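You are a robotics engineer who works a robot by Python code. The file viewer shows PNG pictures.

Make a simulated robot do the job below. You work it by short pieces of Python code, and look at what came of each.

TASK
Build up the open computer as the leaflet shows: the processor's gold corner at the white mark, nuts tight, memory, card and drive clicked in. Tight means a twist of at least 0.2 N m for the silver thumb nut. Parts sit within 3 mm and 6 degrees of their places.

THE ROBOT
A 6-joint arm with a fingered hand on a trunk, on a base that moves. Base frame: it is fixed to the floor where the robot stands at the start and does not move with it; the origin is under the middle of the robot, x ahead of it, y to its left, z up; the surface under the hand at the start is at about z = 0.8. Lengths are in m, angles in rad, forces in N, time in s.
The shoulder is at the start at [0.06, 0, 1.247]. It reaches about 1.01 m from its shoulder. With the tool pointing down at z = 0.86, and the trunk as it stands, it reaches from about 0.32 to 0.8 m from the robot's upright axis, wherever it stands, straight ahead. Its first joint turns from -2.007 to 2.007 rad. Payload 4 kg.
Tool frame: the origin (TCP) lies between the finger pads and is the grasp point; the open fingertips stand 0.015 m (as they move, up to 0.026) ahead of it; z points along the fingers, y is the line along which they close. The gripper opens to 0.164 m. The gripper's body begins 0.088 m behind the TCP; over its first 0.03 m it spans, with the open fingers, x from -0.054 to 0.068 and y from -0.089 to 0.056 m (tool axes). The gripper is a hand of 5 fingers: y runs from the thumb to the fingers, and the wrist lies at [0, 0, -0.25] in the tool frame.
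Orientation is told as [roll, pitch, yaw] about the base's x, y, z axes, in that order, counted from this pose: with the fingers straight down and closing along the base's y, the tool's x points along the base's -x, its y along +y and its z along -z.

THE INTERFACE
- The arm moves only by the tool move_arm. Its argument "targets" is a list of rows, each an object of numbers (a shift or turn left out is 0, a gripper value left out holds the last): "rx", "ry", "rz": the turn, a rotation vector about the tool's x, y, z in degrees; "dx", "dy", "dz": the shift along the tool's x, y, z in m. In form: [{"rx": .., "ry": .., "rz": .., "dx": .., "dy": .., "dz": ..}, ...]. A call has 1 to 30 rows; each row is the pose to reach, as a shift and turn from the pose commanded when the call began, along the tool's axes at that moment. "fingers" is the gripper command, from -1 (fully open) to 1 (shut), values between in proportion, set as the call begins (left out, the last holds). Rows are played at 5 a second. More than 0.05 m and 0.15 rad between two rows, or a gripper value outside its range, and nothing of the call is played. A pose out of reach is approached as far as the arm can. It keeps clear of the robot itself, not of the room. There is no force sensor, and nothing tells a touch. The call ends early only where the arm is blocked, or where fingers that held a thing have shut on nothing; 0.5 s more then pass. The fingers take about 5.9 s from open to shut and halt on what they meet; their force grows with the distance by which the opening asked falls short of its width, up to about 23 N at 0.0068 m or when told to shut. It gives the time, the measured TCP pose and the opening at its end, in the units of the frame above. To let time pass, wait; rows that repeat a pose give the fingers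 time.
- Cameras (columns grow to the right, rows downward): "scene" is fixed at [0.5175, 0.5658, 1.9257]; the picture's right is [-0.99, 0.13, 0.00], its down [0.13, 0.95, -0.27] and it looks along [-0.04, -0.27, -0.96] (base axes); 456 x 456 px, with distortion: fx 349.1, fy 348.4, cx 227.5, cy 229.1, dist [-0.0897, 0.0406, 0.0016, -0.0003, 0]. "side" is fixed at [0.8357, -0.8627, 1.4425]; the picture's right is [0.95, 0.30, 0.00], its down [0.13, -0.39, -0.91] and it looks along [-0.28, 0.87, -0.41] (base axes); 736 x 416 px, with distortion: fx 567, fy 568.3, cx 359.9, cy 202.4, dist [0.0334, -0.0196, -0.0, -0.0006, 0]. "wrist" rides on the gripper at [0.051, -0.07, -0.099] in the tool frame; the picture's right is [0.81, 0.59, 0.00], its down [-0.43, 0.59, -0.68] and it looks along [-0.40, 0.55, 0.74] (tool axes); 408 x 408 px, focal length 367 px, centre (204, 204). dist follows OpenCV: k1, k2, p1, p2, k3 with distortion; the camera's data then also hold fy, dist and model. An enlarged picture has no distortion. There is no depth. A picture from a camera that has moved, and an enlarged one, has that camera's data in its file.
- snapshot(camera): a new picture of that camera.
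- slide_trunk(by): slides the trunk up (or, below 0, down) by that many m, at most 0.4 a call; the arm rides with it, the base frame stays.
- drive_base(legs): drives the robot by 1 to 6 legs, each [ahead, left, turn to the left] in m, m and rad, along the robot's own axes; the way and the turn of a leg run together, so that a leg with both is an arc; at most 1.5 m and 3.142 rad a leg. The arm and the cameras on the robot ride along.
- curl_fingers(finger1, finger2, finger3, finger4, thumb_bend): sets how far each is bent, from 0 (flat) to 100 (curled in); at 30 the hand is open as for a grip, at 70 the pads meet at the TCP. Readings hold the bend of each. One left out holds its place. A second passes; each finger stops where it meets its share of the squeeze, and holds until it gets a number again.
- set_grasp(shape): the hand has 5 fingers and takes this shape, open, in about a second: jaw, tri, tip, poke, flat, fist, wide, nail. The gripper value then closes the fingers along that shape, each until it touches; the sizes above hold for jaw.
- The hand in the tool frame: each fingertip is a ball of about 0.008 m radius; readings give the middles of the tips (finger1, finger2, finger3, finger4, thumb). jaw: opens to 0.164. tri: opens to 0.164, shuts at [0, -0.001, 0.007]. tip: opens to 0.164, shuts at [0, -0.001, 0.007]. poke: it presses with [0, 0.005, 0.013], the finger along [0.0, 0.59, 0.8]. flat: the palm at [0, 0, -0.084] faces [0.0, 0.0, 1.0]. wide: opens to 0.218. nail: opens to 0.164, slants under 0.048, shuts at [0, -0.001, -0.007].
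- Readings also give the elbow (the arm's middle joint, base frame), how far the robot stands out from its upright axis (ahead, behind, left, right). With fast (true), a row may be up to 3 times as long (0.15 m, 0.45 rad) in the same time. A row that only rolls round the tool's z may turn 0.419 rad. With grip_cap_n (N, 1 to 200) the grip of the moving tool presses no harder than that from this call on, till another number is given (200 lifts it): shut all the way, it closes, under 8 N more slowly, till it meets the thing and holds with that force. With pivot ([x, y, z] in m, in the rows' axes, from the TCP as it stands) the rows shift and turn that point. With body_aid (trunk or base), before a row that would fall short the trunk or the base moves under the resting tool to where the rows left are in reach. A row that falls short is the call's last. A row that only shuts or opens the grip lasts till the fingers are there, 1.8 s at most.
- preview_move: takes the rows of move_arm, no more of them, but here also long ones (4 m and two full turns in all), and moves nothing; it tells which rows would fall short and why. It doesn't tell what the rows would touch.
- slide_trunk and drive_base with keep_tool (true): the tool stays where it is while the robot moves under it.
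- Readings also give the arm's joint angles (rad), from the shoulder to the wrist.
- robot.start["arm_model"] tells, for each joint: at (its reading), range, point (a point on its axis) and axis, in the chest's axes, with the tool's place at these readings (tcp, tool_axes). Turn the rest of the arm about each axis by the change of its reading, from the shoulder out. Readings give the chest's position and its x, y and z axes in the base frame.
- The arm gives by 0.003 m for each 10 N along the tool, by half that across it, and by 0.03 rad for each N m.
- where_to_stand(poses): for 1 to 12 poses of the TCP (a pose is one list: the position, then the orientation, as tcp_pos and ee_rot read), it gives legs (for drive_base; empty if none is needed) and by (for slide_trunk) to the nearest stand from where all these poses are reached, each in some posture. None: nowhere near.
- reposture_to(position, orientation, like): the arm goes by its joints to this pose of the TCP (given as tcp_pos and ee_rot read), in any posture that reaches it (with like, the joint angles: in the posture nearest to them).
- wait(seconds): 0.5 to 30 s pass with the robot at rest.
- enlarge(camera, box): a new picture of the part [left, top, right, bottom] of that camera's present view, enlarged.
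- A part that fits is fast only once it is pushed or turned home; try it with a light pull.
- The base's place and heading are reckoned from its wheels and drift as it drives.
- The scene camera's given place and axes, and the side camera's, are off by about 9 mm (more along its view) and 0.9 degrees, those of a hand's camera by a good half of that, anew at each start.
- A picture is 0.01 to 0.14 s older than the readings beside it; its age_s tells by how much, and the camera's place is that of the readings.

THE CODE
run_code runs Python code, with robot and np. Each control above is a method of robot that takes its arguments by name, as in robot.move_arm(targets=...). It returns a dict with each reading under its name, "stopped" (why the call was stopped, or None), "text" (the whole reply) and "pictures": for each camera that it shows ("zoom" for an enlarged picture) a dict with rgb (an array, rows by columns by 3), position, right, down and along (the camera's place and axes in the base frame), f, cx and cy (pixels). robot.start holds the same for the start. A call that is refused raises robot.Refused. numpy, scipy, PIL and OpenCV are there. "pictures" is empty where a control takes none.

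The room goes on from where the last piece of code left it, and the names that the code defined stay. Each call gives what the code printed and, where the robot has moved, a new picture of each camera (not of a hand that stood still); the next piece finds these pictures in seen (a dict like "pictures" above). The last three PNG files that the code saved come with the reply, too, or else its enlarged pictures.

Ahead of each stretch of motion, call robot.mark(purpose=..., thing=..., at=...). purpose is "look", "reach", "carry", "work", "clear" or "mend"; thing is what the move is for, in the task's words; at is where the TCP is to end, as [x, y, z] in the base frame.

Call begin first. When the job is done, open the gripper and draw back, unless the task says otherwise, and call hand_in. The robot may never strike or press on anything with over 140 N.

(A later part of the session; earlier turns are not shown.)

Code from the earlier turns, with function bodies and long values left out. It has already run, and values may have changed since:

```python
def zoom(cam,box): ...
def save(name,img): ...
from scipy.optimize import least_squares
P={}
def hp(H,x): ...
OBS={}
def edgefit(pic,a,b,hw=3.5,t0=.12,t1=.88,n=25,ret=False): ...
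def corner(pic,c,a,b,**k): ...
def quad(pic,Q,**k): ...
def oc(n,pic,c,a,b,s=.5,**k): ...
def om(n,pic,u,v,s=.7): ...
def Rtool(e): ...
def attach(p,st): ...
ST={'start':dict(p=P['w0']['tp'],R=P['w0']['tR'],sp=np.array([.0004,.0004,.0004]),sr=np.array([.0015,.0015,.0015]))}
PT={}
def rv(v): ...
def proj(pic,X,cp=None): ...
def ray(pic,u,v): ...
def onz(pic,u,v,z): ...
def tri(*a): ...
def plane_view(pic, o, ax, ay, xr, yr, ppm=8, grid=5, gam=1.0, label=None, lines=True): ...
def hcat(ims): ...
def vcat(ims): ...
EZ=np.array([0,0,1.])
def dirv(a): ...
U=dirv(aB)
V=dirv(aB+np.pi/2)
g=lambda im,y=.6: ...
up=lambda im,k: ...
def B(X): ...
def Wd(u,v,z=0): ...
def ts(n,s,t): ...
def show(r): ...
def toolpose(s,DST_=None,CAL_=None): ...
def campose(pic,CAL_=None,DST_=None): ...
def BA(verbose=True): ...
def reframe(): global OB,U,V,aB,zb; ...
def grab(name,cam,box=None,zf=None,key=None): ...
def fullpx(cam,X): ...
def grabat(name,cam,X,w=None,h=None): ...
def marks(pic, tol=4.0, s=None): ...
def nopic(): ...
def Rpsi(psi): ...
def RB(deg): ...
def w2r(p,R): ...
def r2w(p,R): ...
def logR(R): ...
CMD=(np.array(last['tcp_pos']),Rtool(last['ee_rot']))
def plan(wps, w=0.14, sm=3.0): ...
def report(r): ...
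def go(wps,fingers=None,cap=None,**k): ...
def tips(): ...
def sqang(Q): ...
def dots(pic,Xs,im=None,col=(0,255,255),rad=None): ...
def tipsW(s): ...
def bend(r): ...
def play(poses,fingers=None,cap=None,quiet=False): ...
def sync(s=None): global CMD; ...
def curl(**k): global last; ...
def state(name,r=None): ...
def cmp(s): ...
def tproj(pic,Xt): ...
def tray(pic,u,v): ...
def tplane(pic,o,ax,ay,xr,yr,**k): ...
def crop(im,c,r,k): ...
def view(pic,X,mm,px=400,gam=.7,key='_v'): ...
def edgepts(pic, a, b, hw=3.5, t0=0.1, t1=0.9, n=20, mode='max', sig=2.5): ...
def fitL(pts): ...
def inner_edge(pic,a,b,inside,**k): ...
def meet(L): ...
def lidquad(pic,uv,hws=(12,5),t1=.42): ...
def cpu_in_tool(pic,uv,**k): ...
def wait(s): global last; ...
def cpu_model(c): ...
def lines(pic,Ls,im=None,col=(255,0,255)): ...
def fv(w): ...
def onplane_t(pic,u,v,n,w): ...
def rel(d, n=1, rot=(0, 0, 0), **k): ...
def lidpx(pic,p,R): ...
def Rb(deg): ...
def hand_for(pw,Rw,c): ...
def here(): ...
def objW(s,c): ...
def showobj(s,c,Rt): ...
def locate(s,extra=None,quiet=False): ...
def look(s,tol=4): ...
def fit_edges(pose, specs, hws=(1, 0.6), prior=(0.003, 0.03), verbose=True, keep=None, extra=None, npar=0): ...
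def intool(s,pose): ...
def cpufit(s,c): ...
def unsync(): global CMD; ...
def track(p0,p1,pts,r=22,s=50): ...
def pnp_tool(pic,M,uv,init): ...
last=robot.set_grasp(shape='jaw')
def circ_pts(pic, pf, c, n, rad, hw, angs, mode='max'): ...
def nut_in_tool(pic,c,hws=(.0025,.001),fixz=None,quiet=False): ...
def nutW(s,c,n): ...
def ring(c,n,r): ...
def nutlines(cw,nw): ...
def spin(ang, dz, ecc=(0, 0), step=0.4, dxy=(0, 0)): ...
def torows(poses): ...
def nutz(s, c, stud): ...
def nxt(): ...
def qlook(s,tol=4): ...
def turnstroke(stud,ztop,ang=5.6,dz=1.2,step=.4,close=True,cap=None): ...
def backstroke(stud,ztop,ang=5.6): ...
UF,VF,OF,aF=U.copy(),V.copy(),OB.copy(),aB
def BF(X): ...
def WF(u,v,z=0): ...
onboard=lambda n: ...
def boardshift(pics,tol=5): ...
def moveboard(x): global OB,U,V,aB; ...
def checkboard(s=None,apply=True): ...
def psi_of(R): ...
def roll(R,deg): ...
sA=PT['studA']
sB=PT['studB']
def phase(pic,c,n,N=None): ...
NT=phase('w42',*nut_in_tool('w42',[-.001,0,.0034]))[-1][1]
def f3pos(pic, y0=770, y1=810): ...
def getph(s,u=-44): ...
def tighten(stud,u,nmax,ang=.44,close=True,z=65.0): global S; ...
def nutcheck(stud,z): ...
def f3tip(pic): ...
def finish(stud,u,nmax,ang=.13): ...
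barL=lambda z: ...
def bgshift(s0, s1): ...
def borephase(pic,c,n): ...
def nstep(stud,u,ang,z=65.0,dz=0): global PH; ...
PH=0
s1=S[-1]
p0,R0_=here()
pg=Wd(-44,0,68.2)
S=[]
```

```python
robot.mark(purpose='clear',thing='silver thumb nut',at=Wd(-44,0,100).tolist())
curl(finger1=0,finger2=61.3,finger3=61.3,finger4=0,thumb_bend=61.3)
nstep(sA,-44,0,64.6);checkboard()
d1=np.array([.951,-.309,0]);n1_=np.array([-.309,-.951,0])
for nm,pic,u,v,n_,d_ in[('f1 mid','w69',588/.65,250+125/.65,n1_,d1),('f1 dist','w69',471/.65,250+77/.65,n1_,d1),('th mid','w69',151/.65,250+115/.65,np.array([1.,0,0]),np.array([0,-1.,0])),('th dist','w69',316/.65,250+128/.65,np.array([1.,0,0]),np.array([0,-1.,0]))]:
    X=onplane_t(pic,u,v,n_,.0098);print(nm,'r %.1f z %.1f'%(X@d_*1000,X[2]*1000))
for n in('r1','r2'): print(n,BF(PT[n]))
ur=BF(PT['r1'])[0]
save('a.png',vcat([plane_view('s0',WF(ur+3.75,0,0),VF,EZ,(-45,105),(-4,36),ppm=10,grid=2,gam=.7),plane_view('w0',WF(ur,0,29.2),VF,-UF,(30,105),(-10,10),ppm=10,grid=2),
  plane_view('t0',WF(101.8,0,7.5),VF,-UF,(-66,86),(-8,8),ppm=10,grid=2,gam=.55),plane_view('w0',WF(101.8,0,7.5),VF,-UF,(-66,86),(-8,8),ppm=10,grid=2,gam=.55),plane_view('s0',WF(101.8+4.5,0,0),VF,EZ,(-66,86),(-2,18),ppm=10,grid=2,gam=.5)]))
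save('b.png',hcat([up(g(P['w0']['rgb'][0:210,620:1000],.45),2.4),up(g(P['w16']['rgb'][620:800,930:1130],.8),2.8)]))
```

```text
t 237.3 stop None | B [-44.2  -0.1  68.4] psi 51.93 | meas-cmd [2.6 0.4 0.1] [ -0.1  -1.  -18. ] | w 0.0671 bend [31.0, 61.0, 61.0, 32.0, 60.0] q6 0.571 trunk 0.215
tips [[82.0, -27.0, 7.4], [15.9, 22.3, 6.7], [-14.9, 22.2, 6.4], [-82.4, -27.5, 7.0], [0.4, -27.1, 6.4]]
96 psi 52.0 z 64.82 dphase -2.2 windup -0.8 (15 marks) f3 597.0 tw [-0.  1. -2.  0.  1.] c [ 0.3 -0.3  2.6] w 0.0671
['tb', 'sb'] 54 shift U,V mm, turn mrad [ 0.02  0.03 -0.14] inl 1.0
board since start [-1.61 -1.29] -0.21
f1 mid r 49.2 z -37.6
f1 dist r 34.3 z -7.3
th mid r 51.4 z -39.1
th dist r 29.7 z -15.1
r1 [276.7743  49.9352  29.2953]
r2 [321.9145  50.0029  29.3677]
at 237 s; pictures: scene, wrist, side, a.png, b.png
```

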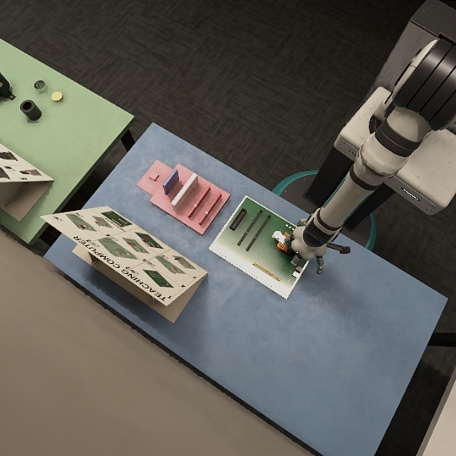

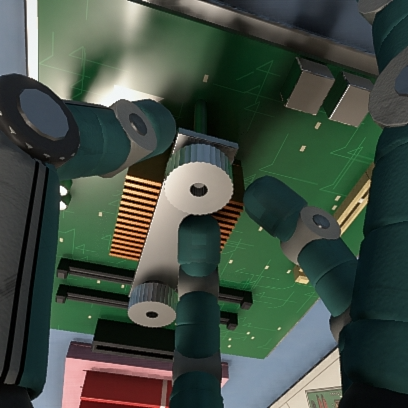

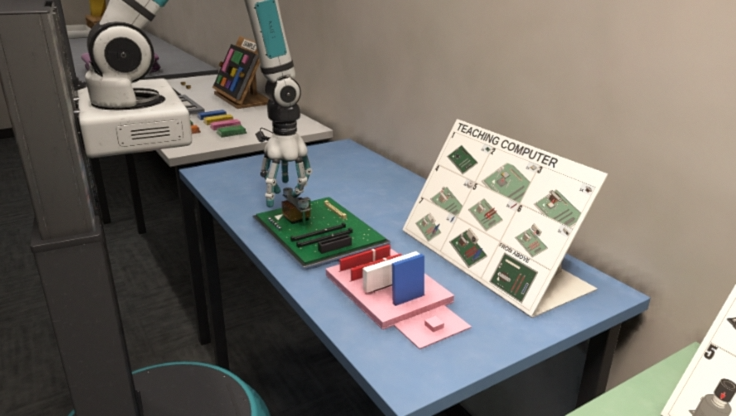

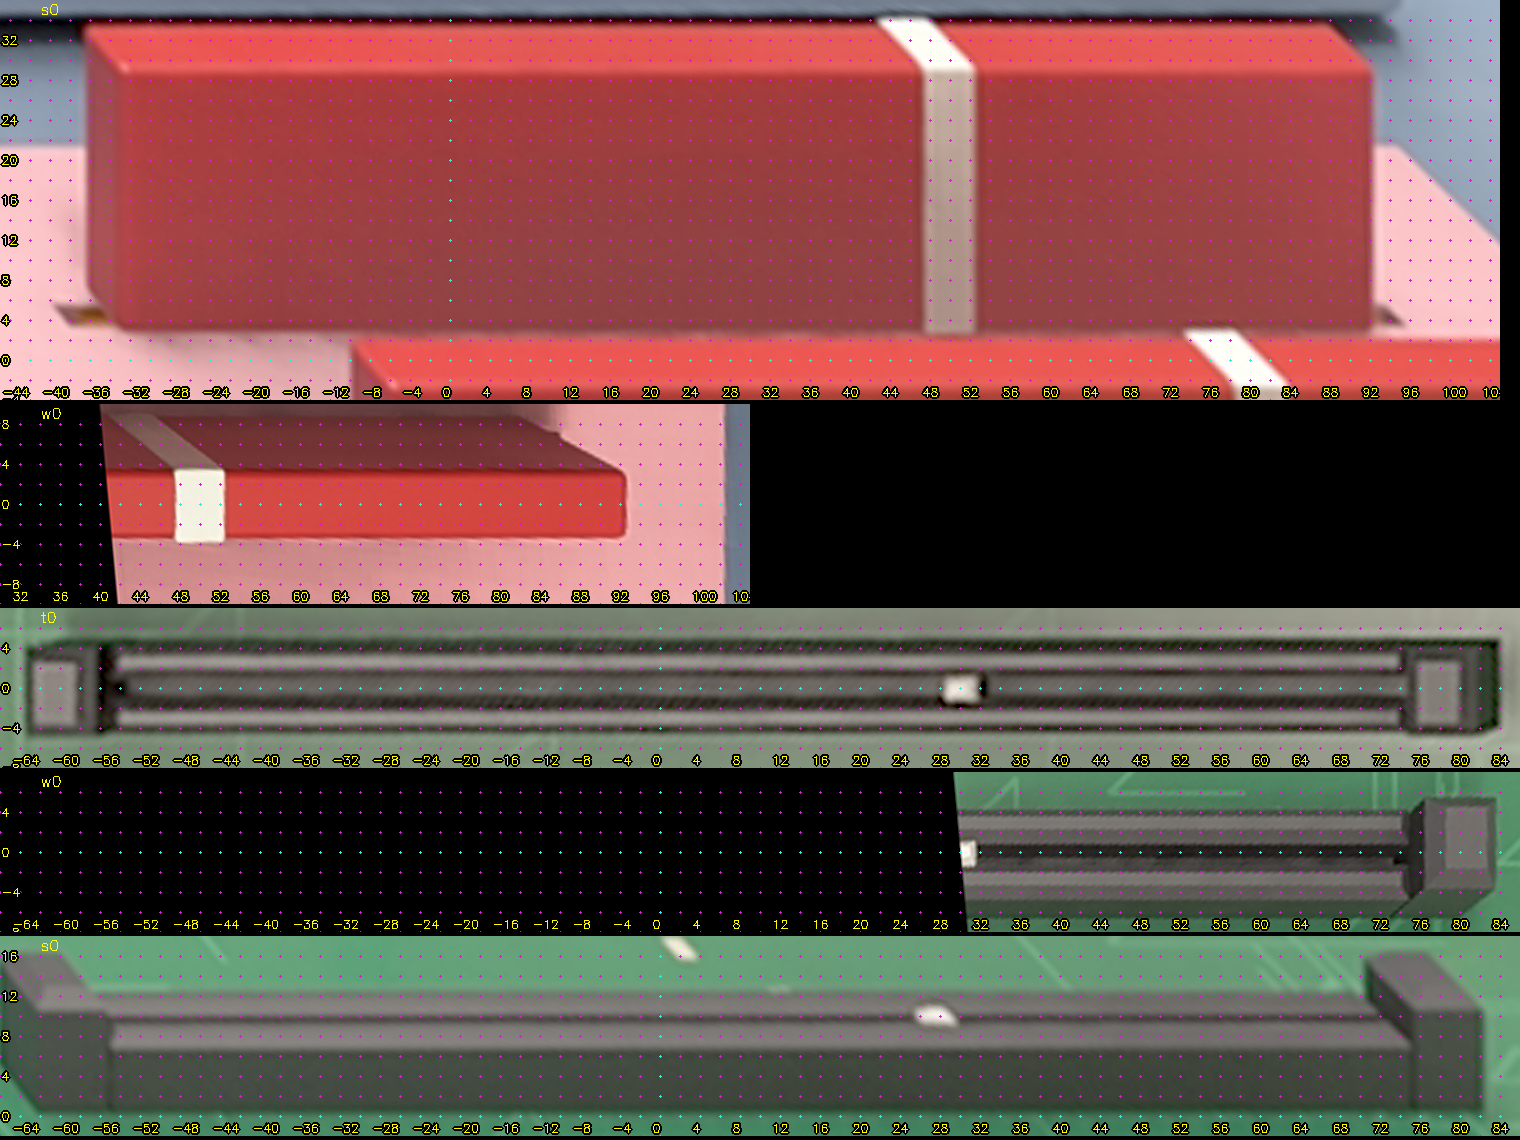

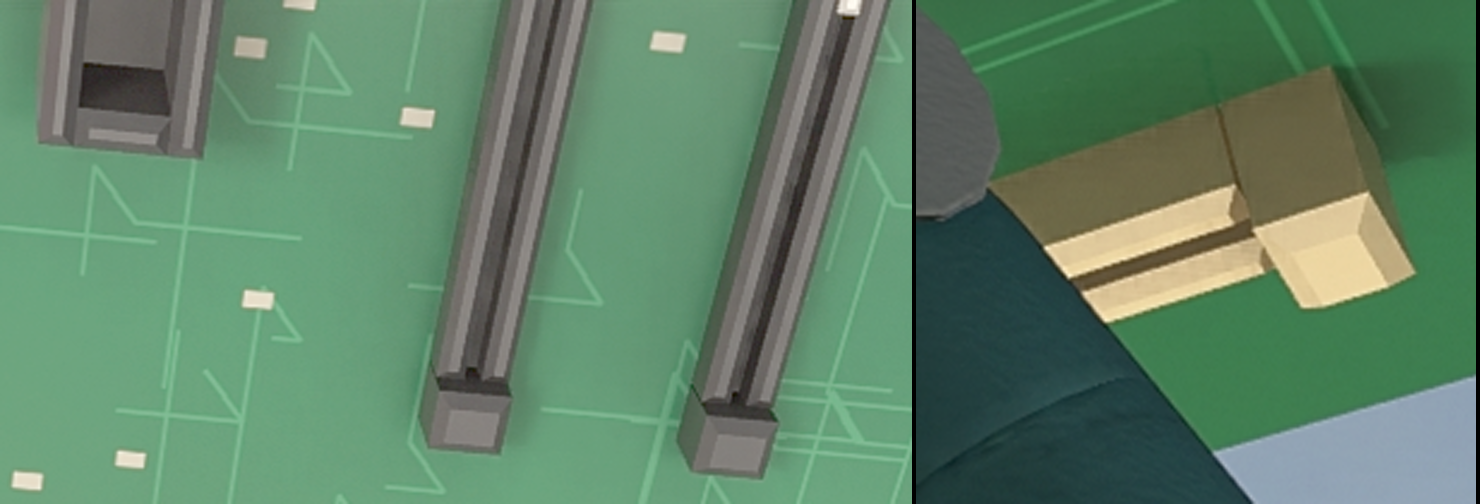

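```python
OFF=[1.0,-1.3,.5];unsync();p0,R0_=here()
def RF(deg): return Rpsi(aF+np.radians(deg))
RFm=np.stack([UF,VF,EZ],1)
ram1=WF(276.8,29.9,29.2);ram2=WF(321.9,30.0,29.2)
Rg=RF(180);pg=ram1-Rg[:,1]*.0022
robot.mark(purpose='reach',thing='memory',at=pg.tolist())
go([(p0+EZ*.035,RB(60),.016),(Wd(100,10,112),RB(120),.035),(pg+EZ*.06,RF(175),.035),(pg+EZ*.028,Rg,.018)],w=.145)
curl(finger2=62.5,finger3=62.5,thumb_bend=66)
s=nxt();look(s);grabat(s,'side',ram1+EZ*.01)
def boxL(pose,hx,hy,z0,z1):
    c=lambda a,b,z:pose[0]+pose[1]@(np.array([a*hx,b*hy,z])*.001);q=[(1,-1),(1,1),(-1,1),(-1,-1),(1,-1)]
    return [[c(a,b,z) for a,b in q] for z in(z0,z1)]+[[c(a,b,z0),c(a,b,z1)] for a,b in q[:4]]
save('a.png',up(lines('w'+s,boxL((ram1,RFm),3.5,62.5,0,-26)+boxL((ram2,RFm),3.5,62.5,0,-26),col=(0,255,255)),.75))
```

```text
t 242.4 stop None | B [279.   30.3  57.6] psi -179.89 | meas-cmd [-1.5 -2.   0.4] [ 2.   1.  -1.7] | w 0.0981 bend [0.0, 61.0, 61.0, 6.0, 60.0] q6 -2.347 trunk 0.215
t 243.3 stop None | B [278.6  30.7  57.7] psi 179.99 | meas-cmd [-1.8 -1.6  0.5] [ 4.   1.  -3.7] | w 0.0999 bend [0.0, 62.0, 62.0, 6.0, 66.0] q6 -2.347 trunk 0.215
tips [[112.2, -36.2, -11.0], [14.8, 20.2, 6.3], [-13.5, 20.4, 7.6], [-111.9, -35.8, -10.1], [0.5, -16.0, 7.7]]
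w97 6 marks; offset [-1.38  0.77  7.44]
w97 6 marks; offset [-0.01  0.01  7.34]
n 6 rms 0.17 sd [0.22 0.55 0.63 1.89 1.89 0.71]
97 true B [278.6   30.79  57.06] psi -179.94 tilt [-0.6  3.1] | true-TC [-0.88 -2.74  0.36] [ 3.1  0.6 -2.6]
at 243 s; pictures: scene, wrist, side, a.png
```

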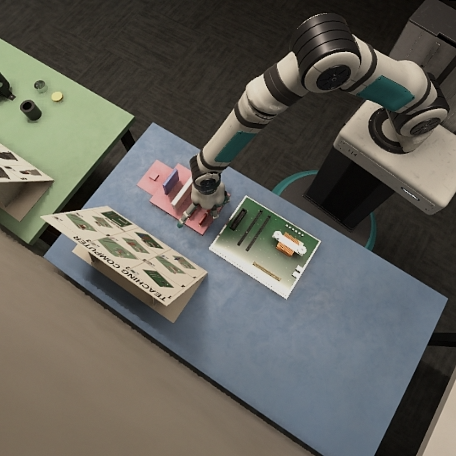

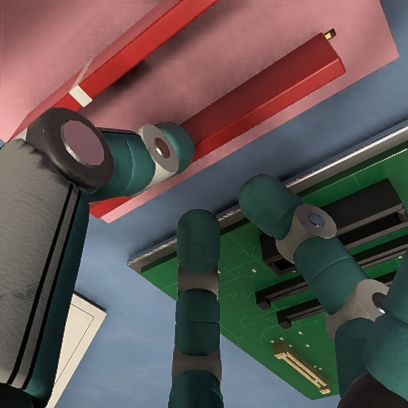

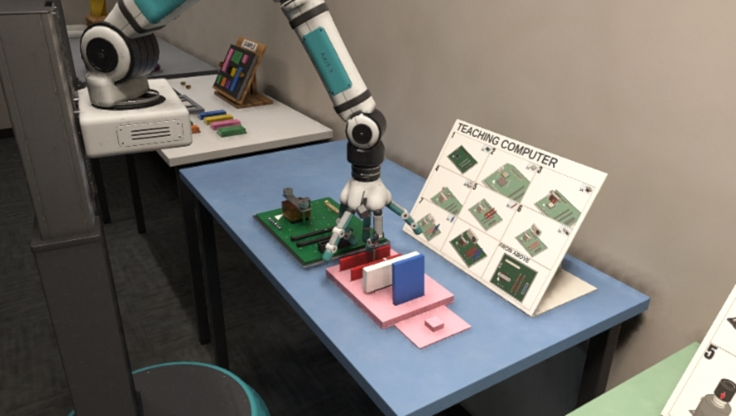

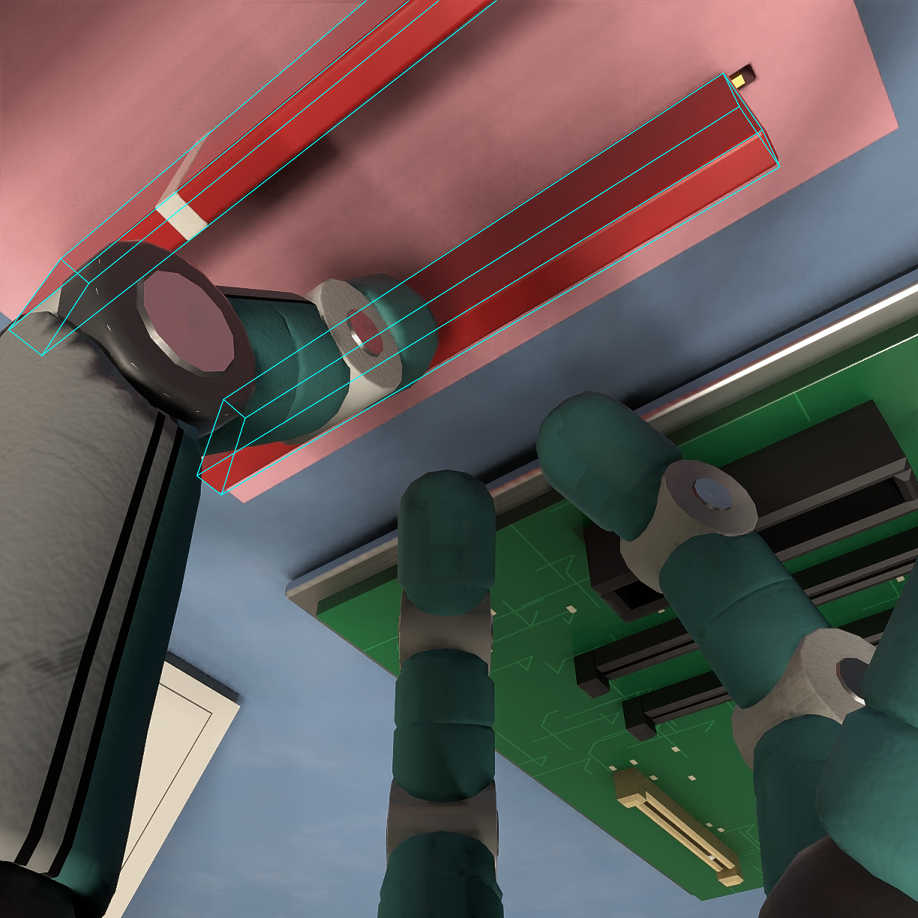

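```python
go([(pg-UF*.0005,Rg,.010)],sm=2)
curl(finger2=67,finger3=67,thumb_bend=70)
s=nxt();qlook(s);grabat(s,'side',ram1+EZ*.01)
save('a.png',hcat([up(lines('w'+s,boxL((ram1,RFm),3.5,62.5,0,-26),col=(0,255,255))[100:1000],.7),P[view('s'+s,ram1+EZ*.01,60,630)]['rgb']]))
```

```text
t 244.6 stop None | B [282.3  32.3  29. ] psi 179.99 | meas-cmd [ 2.3  0.2 -0.2] [ 4.   1.  -3.7] | w 0.0999 bend [0.0, 62.0, 62.0, 6.0, 66.0] q6 -2.353 trunk 0.215
t 245.9 stop None | B [282.1  32.4  29.3] psi 179.99 | meas-cmd [2.1 0.2 0.1] [ 4.   1.  -3.7] | w 0.1009 bend [0.0, 67.0, 67.0, 6.0, 70.0] q6 -2.353 trunk 0.215
tips [[112.2, -36.2, -11.0], [8.2, 12.1, 6.5], [-8.3, 10.4, 7.1], [-111.9, -35.8, -10.1], [0.0, -8.8, 7.0]]
98 true B [282.67  31.81  29.68] psi -179.94 tilt [-0.9  2.6] | true-TC [ 1.78 -3.03  0.85] [ 5.7  1.6 -5.1]
at 246 s; pictures: scene, wrist, side, a.png
```

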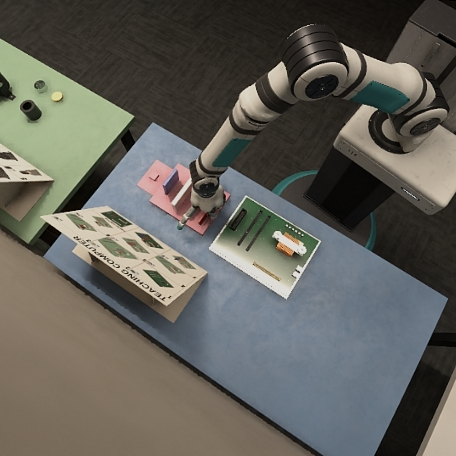

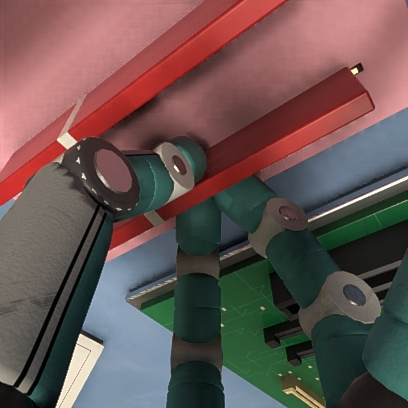

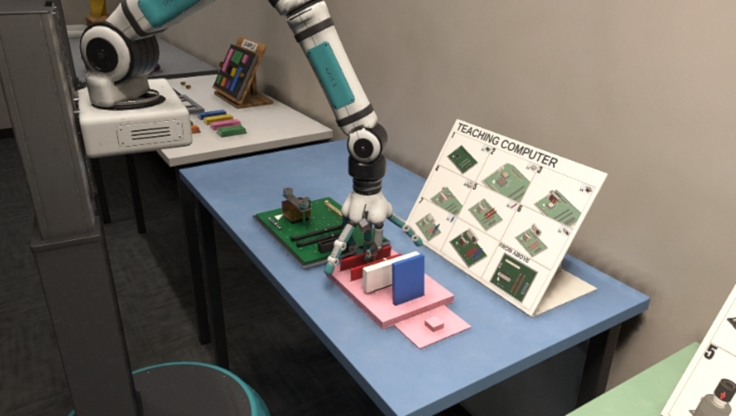

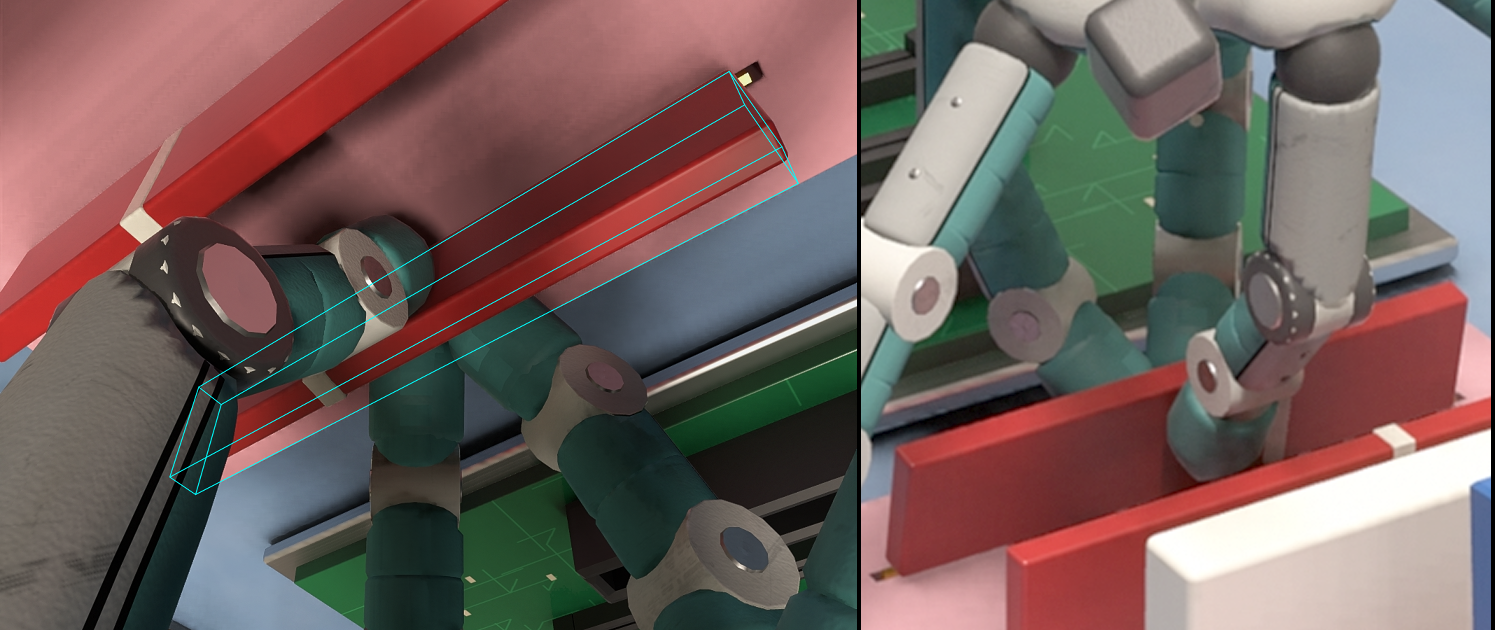

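```python
p0,R0_=here();R1=RB(180);p1=Wd(101.9+1.2,10,54)
robot.mark(purpose='carry',thing='memory',at=Wd(103,10,35).tolist())
go([(p0-UF*.0028+EZ*.002,Rg,.003),(p0-UF*.003+EZ*.012,Rg,.006),(p0-UF*.003+EZ*.045,Rg,.02),(p1+EZ*.022,R1,.035),(p1,R1,.011)],sm=2.5);tips()
s=nxt();look(s);grabat(s,'side',Wd(102,10,25));grabat(s,'scene',Wd(102,10,25))
pose=(Wd(101.9,10,54),Rb(0))
save('a.png',lines('w'+s,boxL(pose,3.5,62.5,0,-26),col=(0,255,255))[0:900])
save('b.png',lines(view('s'+s,Wd(102,10,28),78,1250),boxL(pose,3.5,62.5,0,-26),col=(0,255,255))[280:980])
```

```text
t 249.4 stop None | B [101.    8.6  53.2] psi -179.37 | meas-cmd [-2.1 -1.4 -0.8] [-7.9 -3.2 10.9] | w 0.101 bend [0.0, 68.0, 68.0, 6.0, 70.0] q6 -2.035 trunk 0.215
tips [[112.2, -36.2, -11.0], [7.1, 11.0, 5.9], [-7.5, 10.7, 5.9], [-111.9, -35.8, -10.1], [0.3, -7.5, 5.5]]
w99 16 marks; offset [-0.24 -0.88  6.94]
w99 17 marks; offset [-0.    0.    6.97]
n 17 rms 0.46 sd [0.03 0.02 0.03 0.31 0.44 0.17]
99 true B [101.56   9.26  53.53] psi -179.41 tilt [ 2.7 -6.4] | true-TC [ 0.17 -3.    0.52] [-0.7 -1.2  5.1]
at 249 s; pictures: scene, wrist, side, a.png, b.png
```

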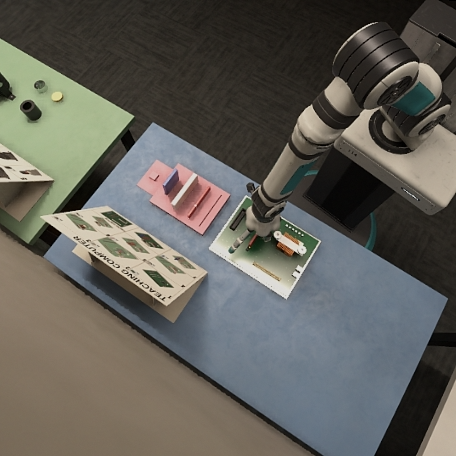

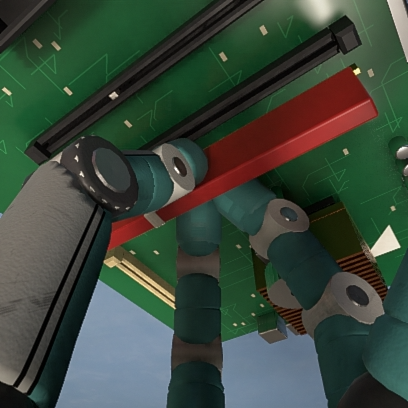

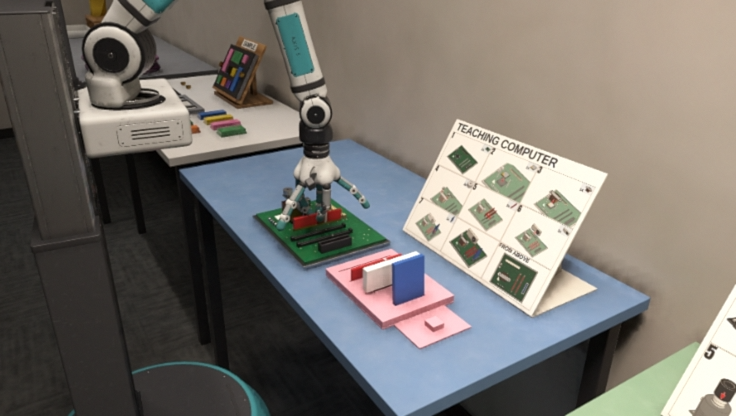

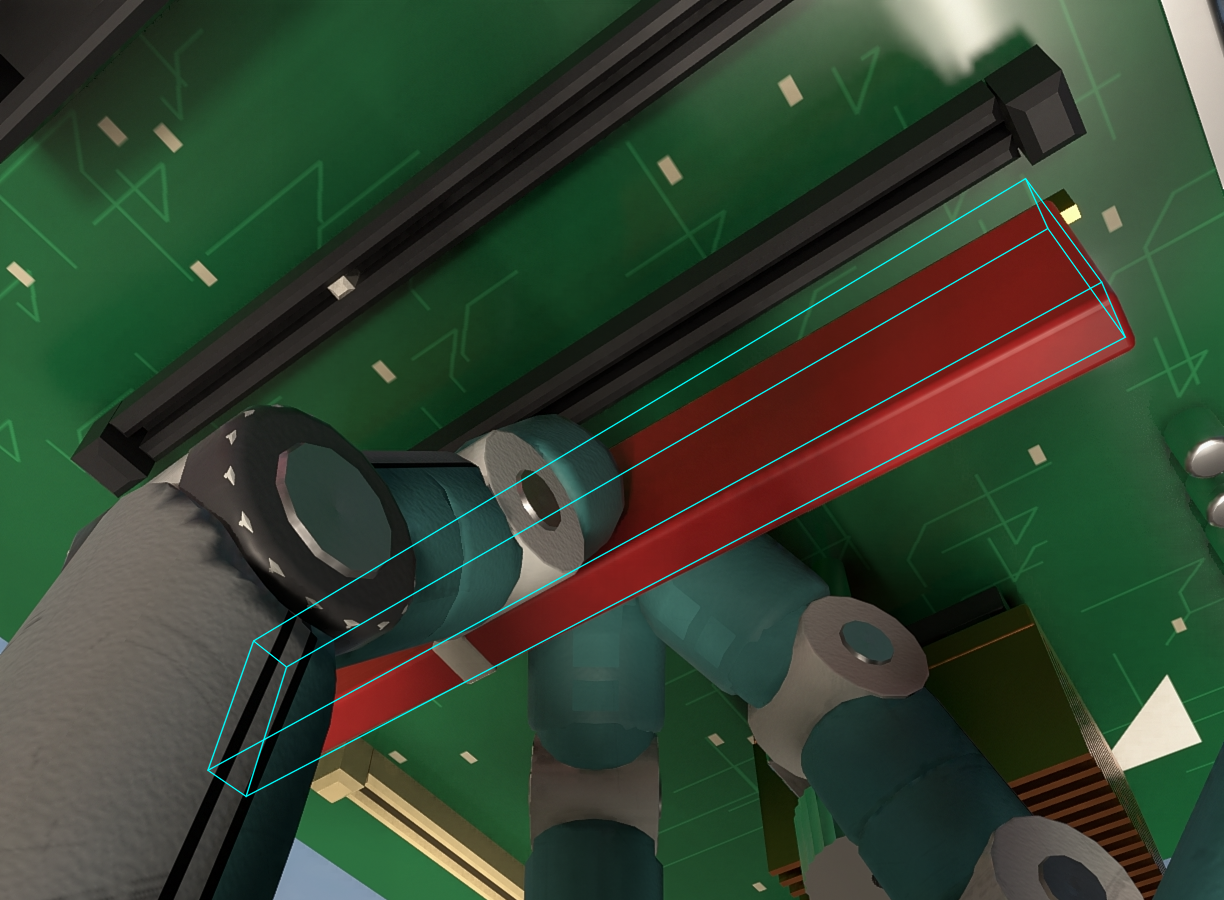

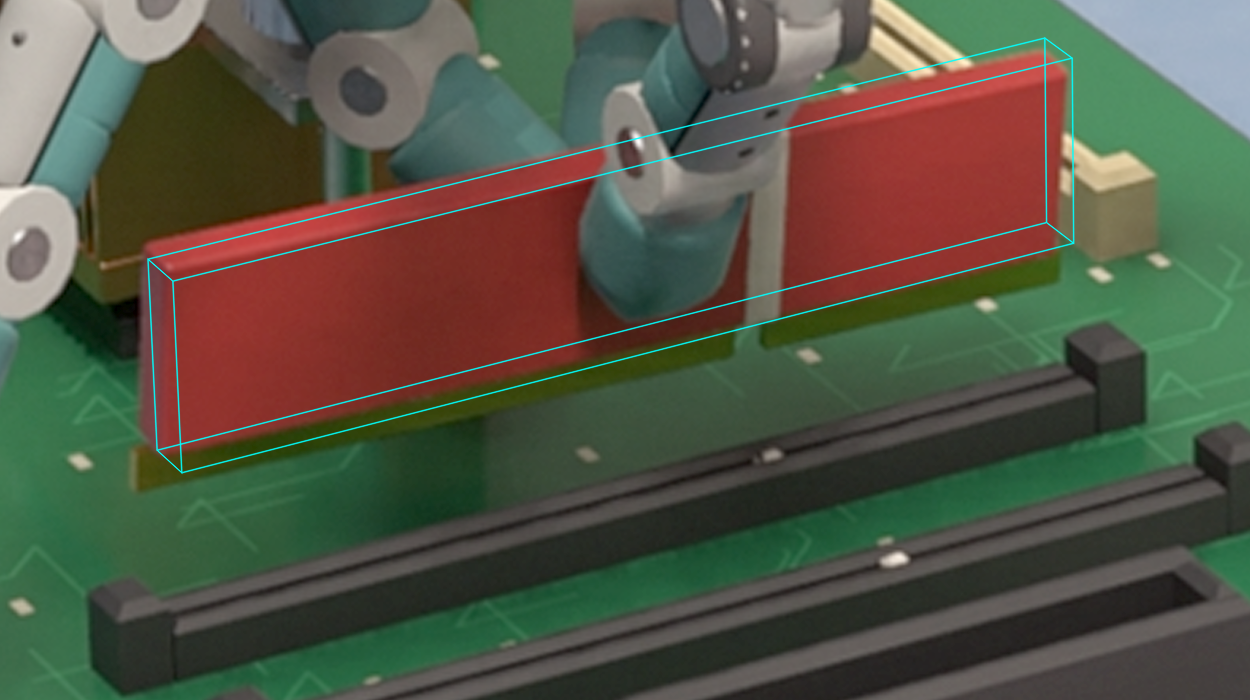

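```python
def fit_points(pose,items,par0=()):
    # items: (pic, lambda par -> model point in mm, u, v)
    def res(x):
        R=rv(x[3:6])@pose[1];r=[]
        for pic,m,u,v in items:
            X=pose[0]+x[:3]+R@(np.array(m(x[6:]*1000) if callable(m) else m)*.001);mm=np.linalg.norm(X-campose(pic)[0])/P[pic]['f']*1000
            r.append((proj(pic,X)-(u,v))*mm/.25)
        return np.concatenate(r)
    s=least_squares(res,np.r_[np.zeros(6),np.array(par0)*.001],x_scale=.001);print('res mm',np.round(np.linalg.norm(s.fun.reshape(-1,2),axis=1)*.25,2),'par',s.x[6:]*1000)
    return pose[0]+s.x[:3],rv(s.x[3:6])@pose[1]
k=view('s99',Wd(102,10,28),78,1250,key='_s')
pose=fit_points(pose,[(k,(3.3,-62.3,-.2),172,546),(k,(3.3,62.3,-.2),1068,346),(k,lambda q:(.8,-q[2],q[0]),137,771),(k,lambda q:(.8,q[2],q[0]),1060,561),(k,lambda q:(.8,-q[2],q[1]),137,730),
 ('w99',(-3.3,-62.3,-.2),1135,344),('w99',(3.3,-62.3,-25.8),1047,201),('w99',(-3.7,22.5,.2),470,684),('w99',(-3.7,17.5,.2),496,671),('w99',(3.7,22.5,.2),433,648),('w99',(3.7,17.5,.2),461,635),
 ('w99',lambda q:(.8,-q[2],q[1]),1075,204),('w99',lambda q:(-.8,-q[2],q[1]),1082,216),('w99',lambda q:(.8,-q[2],q[0]),1063,190)],(-33,-27,65))
def showpart(pose,Rt,ends):
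    print('top B',np.round(B(pose[0]),2),'rot U,V,Z deg',np.round(np.degrees(np.stack([U,V,EZ])@logR(pose[1]@Rt.T)),2),'ends',[np.round(B(pose[0]+pose[1]@np.array(e)*.001),2).tolist() for e in ends])
showpart(pose,Rb(0),[(0,-65,-33),(0,65,-33)])
save('a.png',vcat([plane_view('w99',Wd(101.9,0,7.5),V,-U,(-66,86),(-8,8),ppm=10,grid=2,gam=.45),plane_view('w99',Wd(135,0,7.5),V,-U,(-66,86),(-8,8),ppm=10,grid=2,gam=.45),plane_view('tb',Wd(101.9,0,7.5),V,-U,(-66,86),(-8,8),ppm=10,grid=2,gam=.55),plane_view('tb',Wd(135,0,7.5),V,-U,(-66,86),(-8,8),ppm=10,grid=2,gam=.55)]))
save('b.png',lines(view('t99',Wd(102,10,40),70,600),boxL(pose,3.5,62.5,0,-26),col=(0,255,255)))
```

```text
res mm [0.36 0.6  0.12 0.36 0.1  0.43 0.04 0.51 0.2  0.48 0.25 0.13 0.14 0.36] par [-32.4662 -26.5788  64.8252]
top B [101.54   9.63  54.42] rot U,V,Z deg [-1.59  4.8   0.05] ends [[98.91, -56.26, 23.35], [98.65, 73.69, 19.74]]
at 249 s; pictures: a.png, b.png
```

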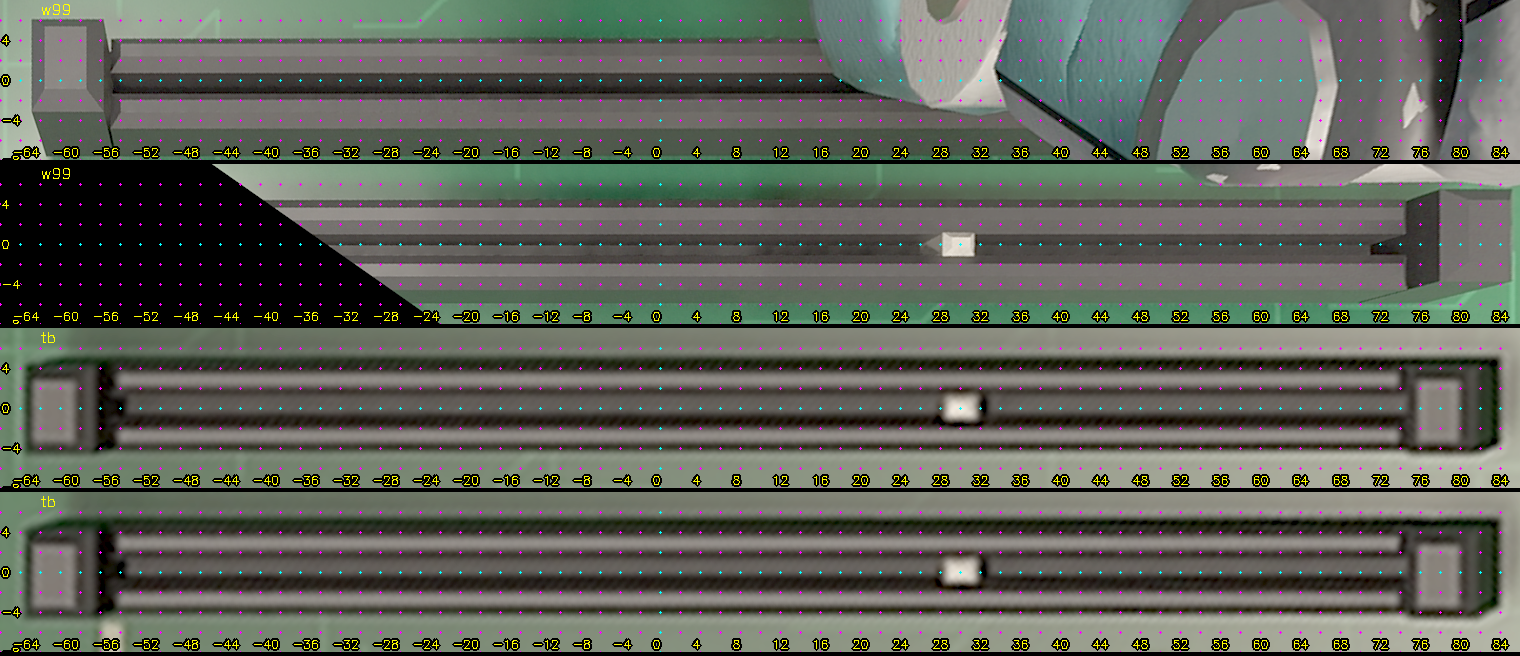

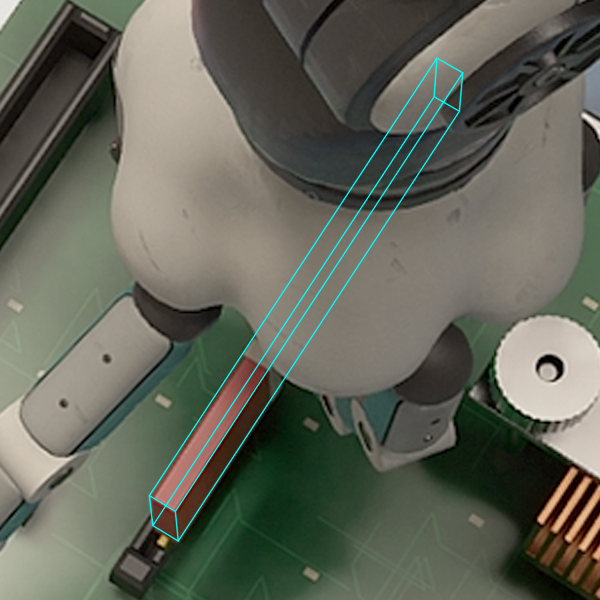

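```python
m=lambda *a:np.array(a)*.001
def ramfit(s,pose,scene=True,hws=(1,.6),hwk=1,side=True):
    w,sd,t='w'+s,'s'+s,'t'+s
    sp=[(w,m(3.35,-60,-25.85),m(3.35,-18,-25.85),8,'max',0,1),(w,m(-3.35,-60,-.15),m(-3.35,-28,-.15),8,'max',0,1),(w,m(-3.35,25,-.15),m(-3.35,42,-.15),8,'max',0,1),(w,m(-3.35,-20,-.15),m(-3.35,14,-.15),8,'max',0,1),
        (w,m(-2.5,-62.45,-.4),m(2.5,-62.45,-.4),8,'max',0,1),(w,m(-3,22.5,.15),m(3,22.5,.15),7,'max',0,1),(w,m(-3,17.5,.15),m(3,17.5,.15),7,'max',0,1)]
    if side: sp+=[(sd,m(-3.35,-60,-.15),m(-3.35,-8,-.15),3,'max',0,1),(sd,m(-3.35,33,-.15),m(-3.35,48,-.15),3,'max',0,1),(sd,m(3.35,-60,-25.85),m(3.35,-10,-25.85),3,'max',0,1),(sd,m(3.35,25,-25.85),m(3.35,60,-25.85),3,'max',0,1),
        (sd,m(-3.35,-62.35,-2),m(-3.35,-62.35,-24),3,'max',0,1),(sd,m(3.35,62.35,-2),m(3.35,62.35,-24),3,'max',0,1)]
    if scene: sp+=[(t,m(3.45,32,-.4),m(3.45,61,-.4),2.5,'max',0,1)]
    sp=[x[:3]+(x[3]*hwk,)+x[4:] for x in sp]
    pose=fit_edges(pose,sp,hws=hws);showpart(pose,Rb(0),[(0,-65,-32.5),(0,65,-32.5)]);return pose
pose=ramfit('99',pose);rin=intool('99',pose)
p1,R1=hand_for(Wd(101.7,9.8,32.5+12.5),Rb(0),rin)
go([(p1+EZ*.003,R1,.003),(p1,R1,.003)],sm=2,w=.04)
def ramlook(u,**k):
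    global pose,rin,s
    s=nxt();qlook(s);grabat(s,'side',Wd(u,10,25));grabat(s,'scene',Wd(u,10,25));old=rin
    pose=ramfit(s,objW(s,rin),**k);rin=intool(s,pose);print('moved in hand',np.round((rin[0]-old[0])*1000,2),np.round(np.degrees(logR(rin[1]@old[1].T)),2))
    save('b.png',lines(view('s'+s,Wd(u,10,22),80,900),boxL(pose,3.5,62.5,0,-26)[:1],col=(0,255,255))[230:680])
ramlook(102)
```

```text
edge res mm [('w99', -0.03), ('w99', -0.0), ('w99', 0.04), ('w99', 0.04), ('w99', 0.16), ('w99', -0.09), ('w99', -0.2), ('s99', 0.05), ('s99', 0.13), ('s99', 0.35), ('s99', 0.29), ('s99', 0.28), ('s99', -0.29), ('t99', -0.71)]
top B [101.45   9.51  54.17] rot U,V,Z deg [-1.8   4.01  0.04] ends [[99.3, -56.47, 23.8], [99.06, 73.46, 19.72]]
t 250.8 stop None | B [102.5  11.3  44.2] psi 179.94 | meas-cmd [ 0.6  1.8 -0.2] [ 2.7  1.9 -9.2] | w 0.101 bend [0.0, 68.0, 68.0, 6.0, 70.0] q6 -1.695 trunk 0.215
100 true B [102.83  10.14  43.76] psi -179.95 tilt [70.8 26. ] | true-TC [ 1.14 -2.42 -0.08] [ 0.8  0.8 -2.2]
edge res mm [('w100', -0.04), ('w100', 0.02), ('w100', -0.0), ('w100', 0.06), ('w100', 0.12), ('w100', -0.06), ('w100', -0.17), ('s100', 0.01), ('s100', 0.04), ('s100', 0.23), ('s100', 0.29), ('s100', 0.26), ('s100', -0.33), ('t100', -0.68)]
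top B [102.68  10.28  44.48] rot U,V,Z deg [ 0.14 -0.54 -0.  ] ends [[102.98, -54.64, 11.83], [102.99, 75.36, 12.14]]
moved in hand [ 0.09 -0.01 -0.09] [ 0.65 -0.07 -0.43]
at 251 s; pictures: scene, wrist, side, b.png
```

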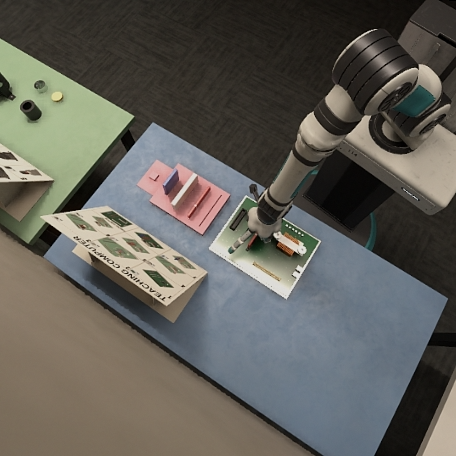

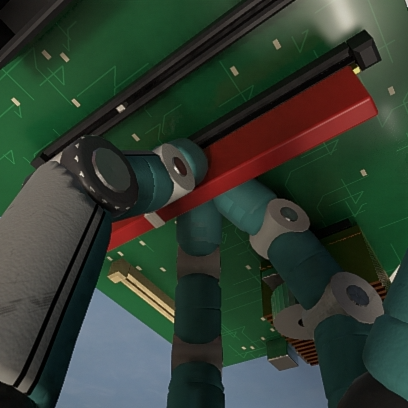

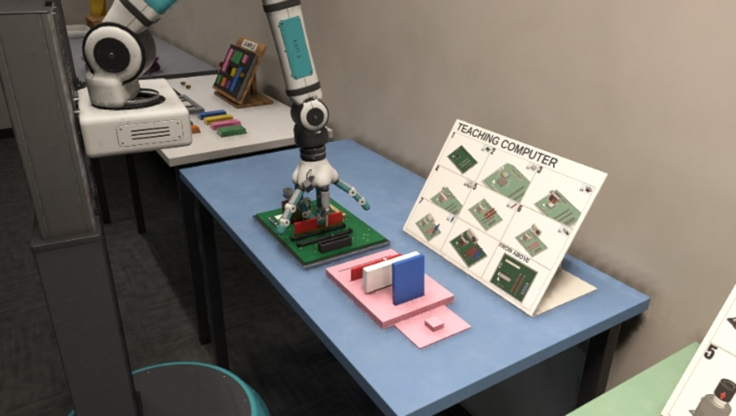

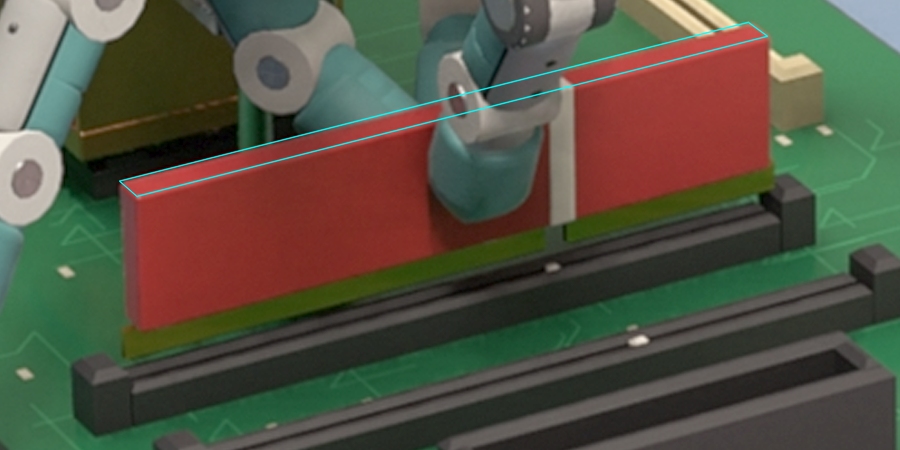

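```python
def ramfit(s,pose,scene=True,hws=(1,.6),hwk=1,side=True):
    w,sd,t='w'+s,'s'+s,'t'+s;zb_=-26.3
    sp=[(w,m(3.35,-60,zb_),m(3.35,-18,zb_),8,'max',0,1),(w,m(-3.35,-60,-.15),m(-3.35,-28,-.15),8,'max',0,1),(w,m(-3.35,25,-.15),m(-3.35,42,-.15),8,'max',0,1),(w,m(-3.35,-20,-.15),m(-3.35,14,-.15),8,'max',0,1),
        (w,m(-2.5,-62.5,-.4),m(2.5,-62.5,-.4),8,'max',0,1),(w,m(-3,22.5,.15),m(3,22.5,.15),7,'max',0,1),(w,m(-3,17.5,.15),m(3,17.5,.15),7,'max',0,1)]
    if side: sp+=[(sd,m(-3.35,-60,-.15),m(-3.35,-8,-.15),3,'max',0,1),(sd,m(-3.35,33,-.15),m(-3.35,48,-.15),3,'max',0,1),(sd,m(3.35,-60,zb_),m(3.35,-10,zb_),3,'max',0,1),(sd,m(3.35,25,zb_),m(3.35,60,zb_),3,'max',0,1),
        (sd,m(-3.35,-62.5,-2),m(-3.35,-62.5,-24),3,'max',0,1),(sd,m(3.35,62.5,-2),m(3.35,62.5,-24),3,'max',0,1)]
    sp=[x[:3]+(x[3]*hwk,)+x[4:] for x in sp]
    pose=fit_edges(pose,sp,hws=hws);showpart(pose,Rb(0),[(0,-65,-32.5),(0,65,-32.5)]);return pose
pose=ramfit(s,pose);rin=intool(s,pose)
def shift(du,dv,dz,n,**k):
    p,R=here();d=(du*U+dv*V)/1000
    return play([w2r(p+d*min(1,2*(i+1)/n)+EZ*dz/1000*(i+1)/n,R) for i in range(n)],**k)
e=B(pose[0]+pose[1]@m(0,0,-32.5))
shift((101.8-e[0])*.85,(9.9-e[1])*.85,5.3-e[2],5)
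ramlook(102)
```

```text
edge res mm [('w100', -0.0), ('w100', 0.01), ('w100', -0.07), ('w100', 0.02), ('w100', 0.04), ('w100', 0.04), ('w100', -0.09), ('s100', 0.06), ('s100', 0.13), ('s100', -0.01), ('s100', 0.11), ('s100', 0.1), ('s100', -0.15)]
top B [102.84  10.27  44.62] rot U,V,Z deg [ 0.26  0.12 -0.14] ends [[102.61, -54.59, 11.83], [102.93, 75.41, 12.41]]
t 252.2 stop None | B [102.1  10.6  39.1] psi -179.94 | meas-cmd [0.1 0.9 2.2] [ 0.2 -0.1  0.2] | w 0.1009 bend [0.0, 68.0, 68.0, 6.0, 70.0] q6 -1.669 trunk 0.215
101 true B [101.71  10.16  38.66] psi -179.90 tilt [71.6 26.9] | true-TC [ 0.84 -1.97  1.63] [ 1.7  0.  -1.4]
edge res mm [('w101', -0.04), ('w101', 0.12), ('w101', -0.08), ('w101', -0.19), ('w101', 0.13), ('w101', -0.18), ('w101', -0.11), ('s101', 0.02), ('s101', 0.89), ('s101', 0.15), ('s101', 1.0), ('s101', 0.5), ('s101', -0.06)]
top B [101.1   10.12  40.29] rot U,V,Z deg [-0.27 -1.45  0.51] ends [[102.5, -55.03, 8.12], [101.34, 74.97, 7.48]]
moved in hand [ 0.14  0.57 -0.83] [ 1.51  0.53 -0.68]
at 252 s; pictures: scene, wrist, side, b.png
```

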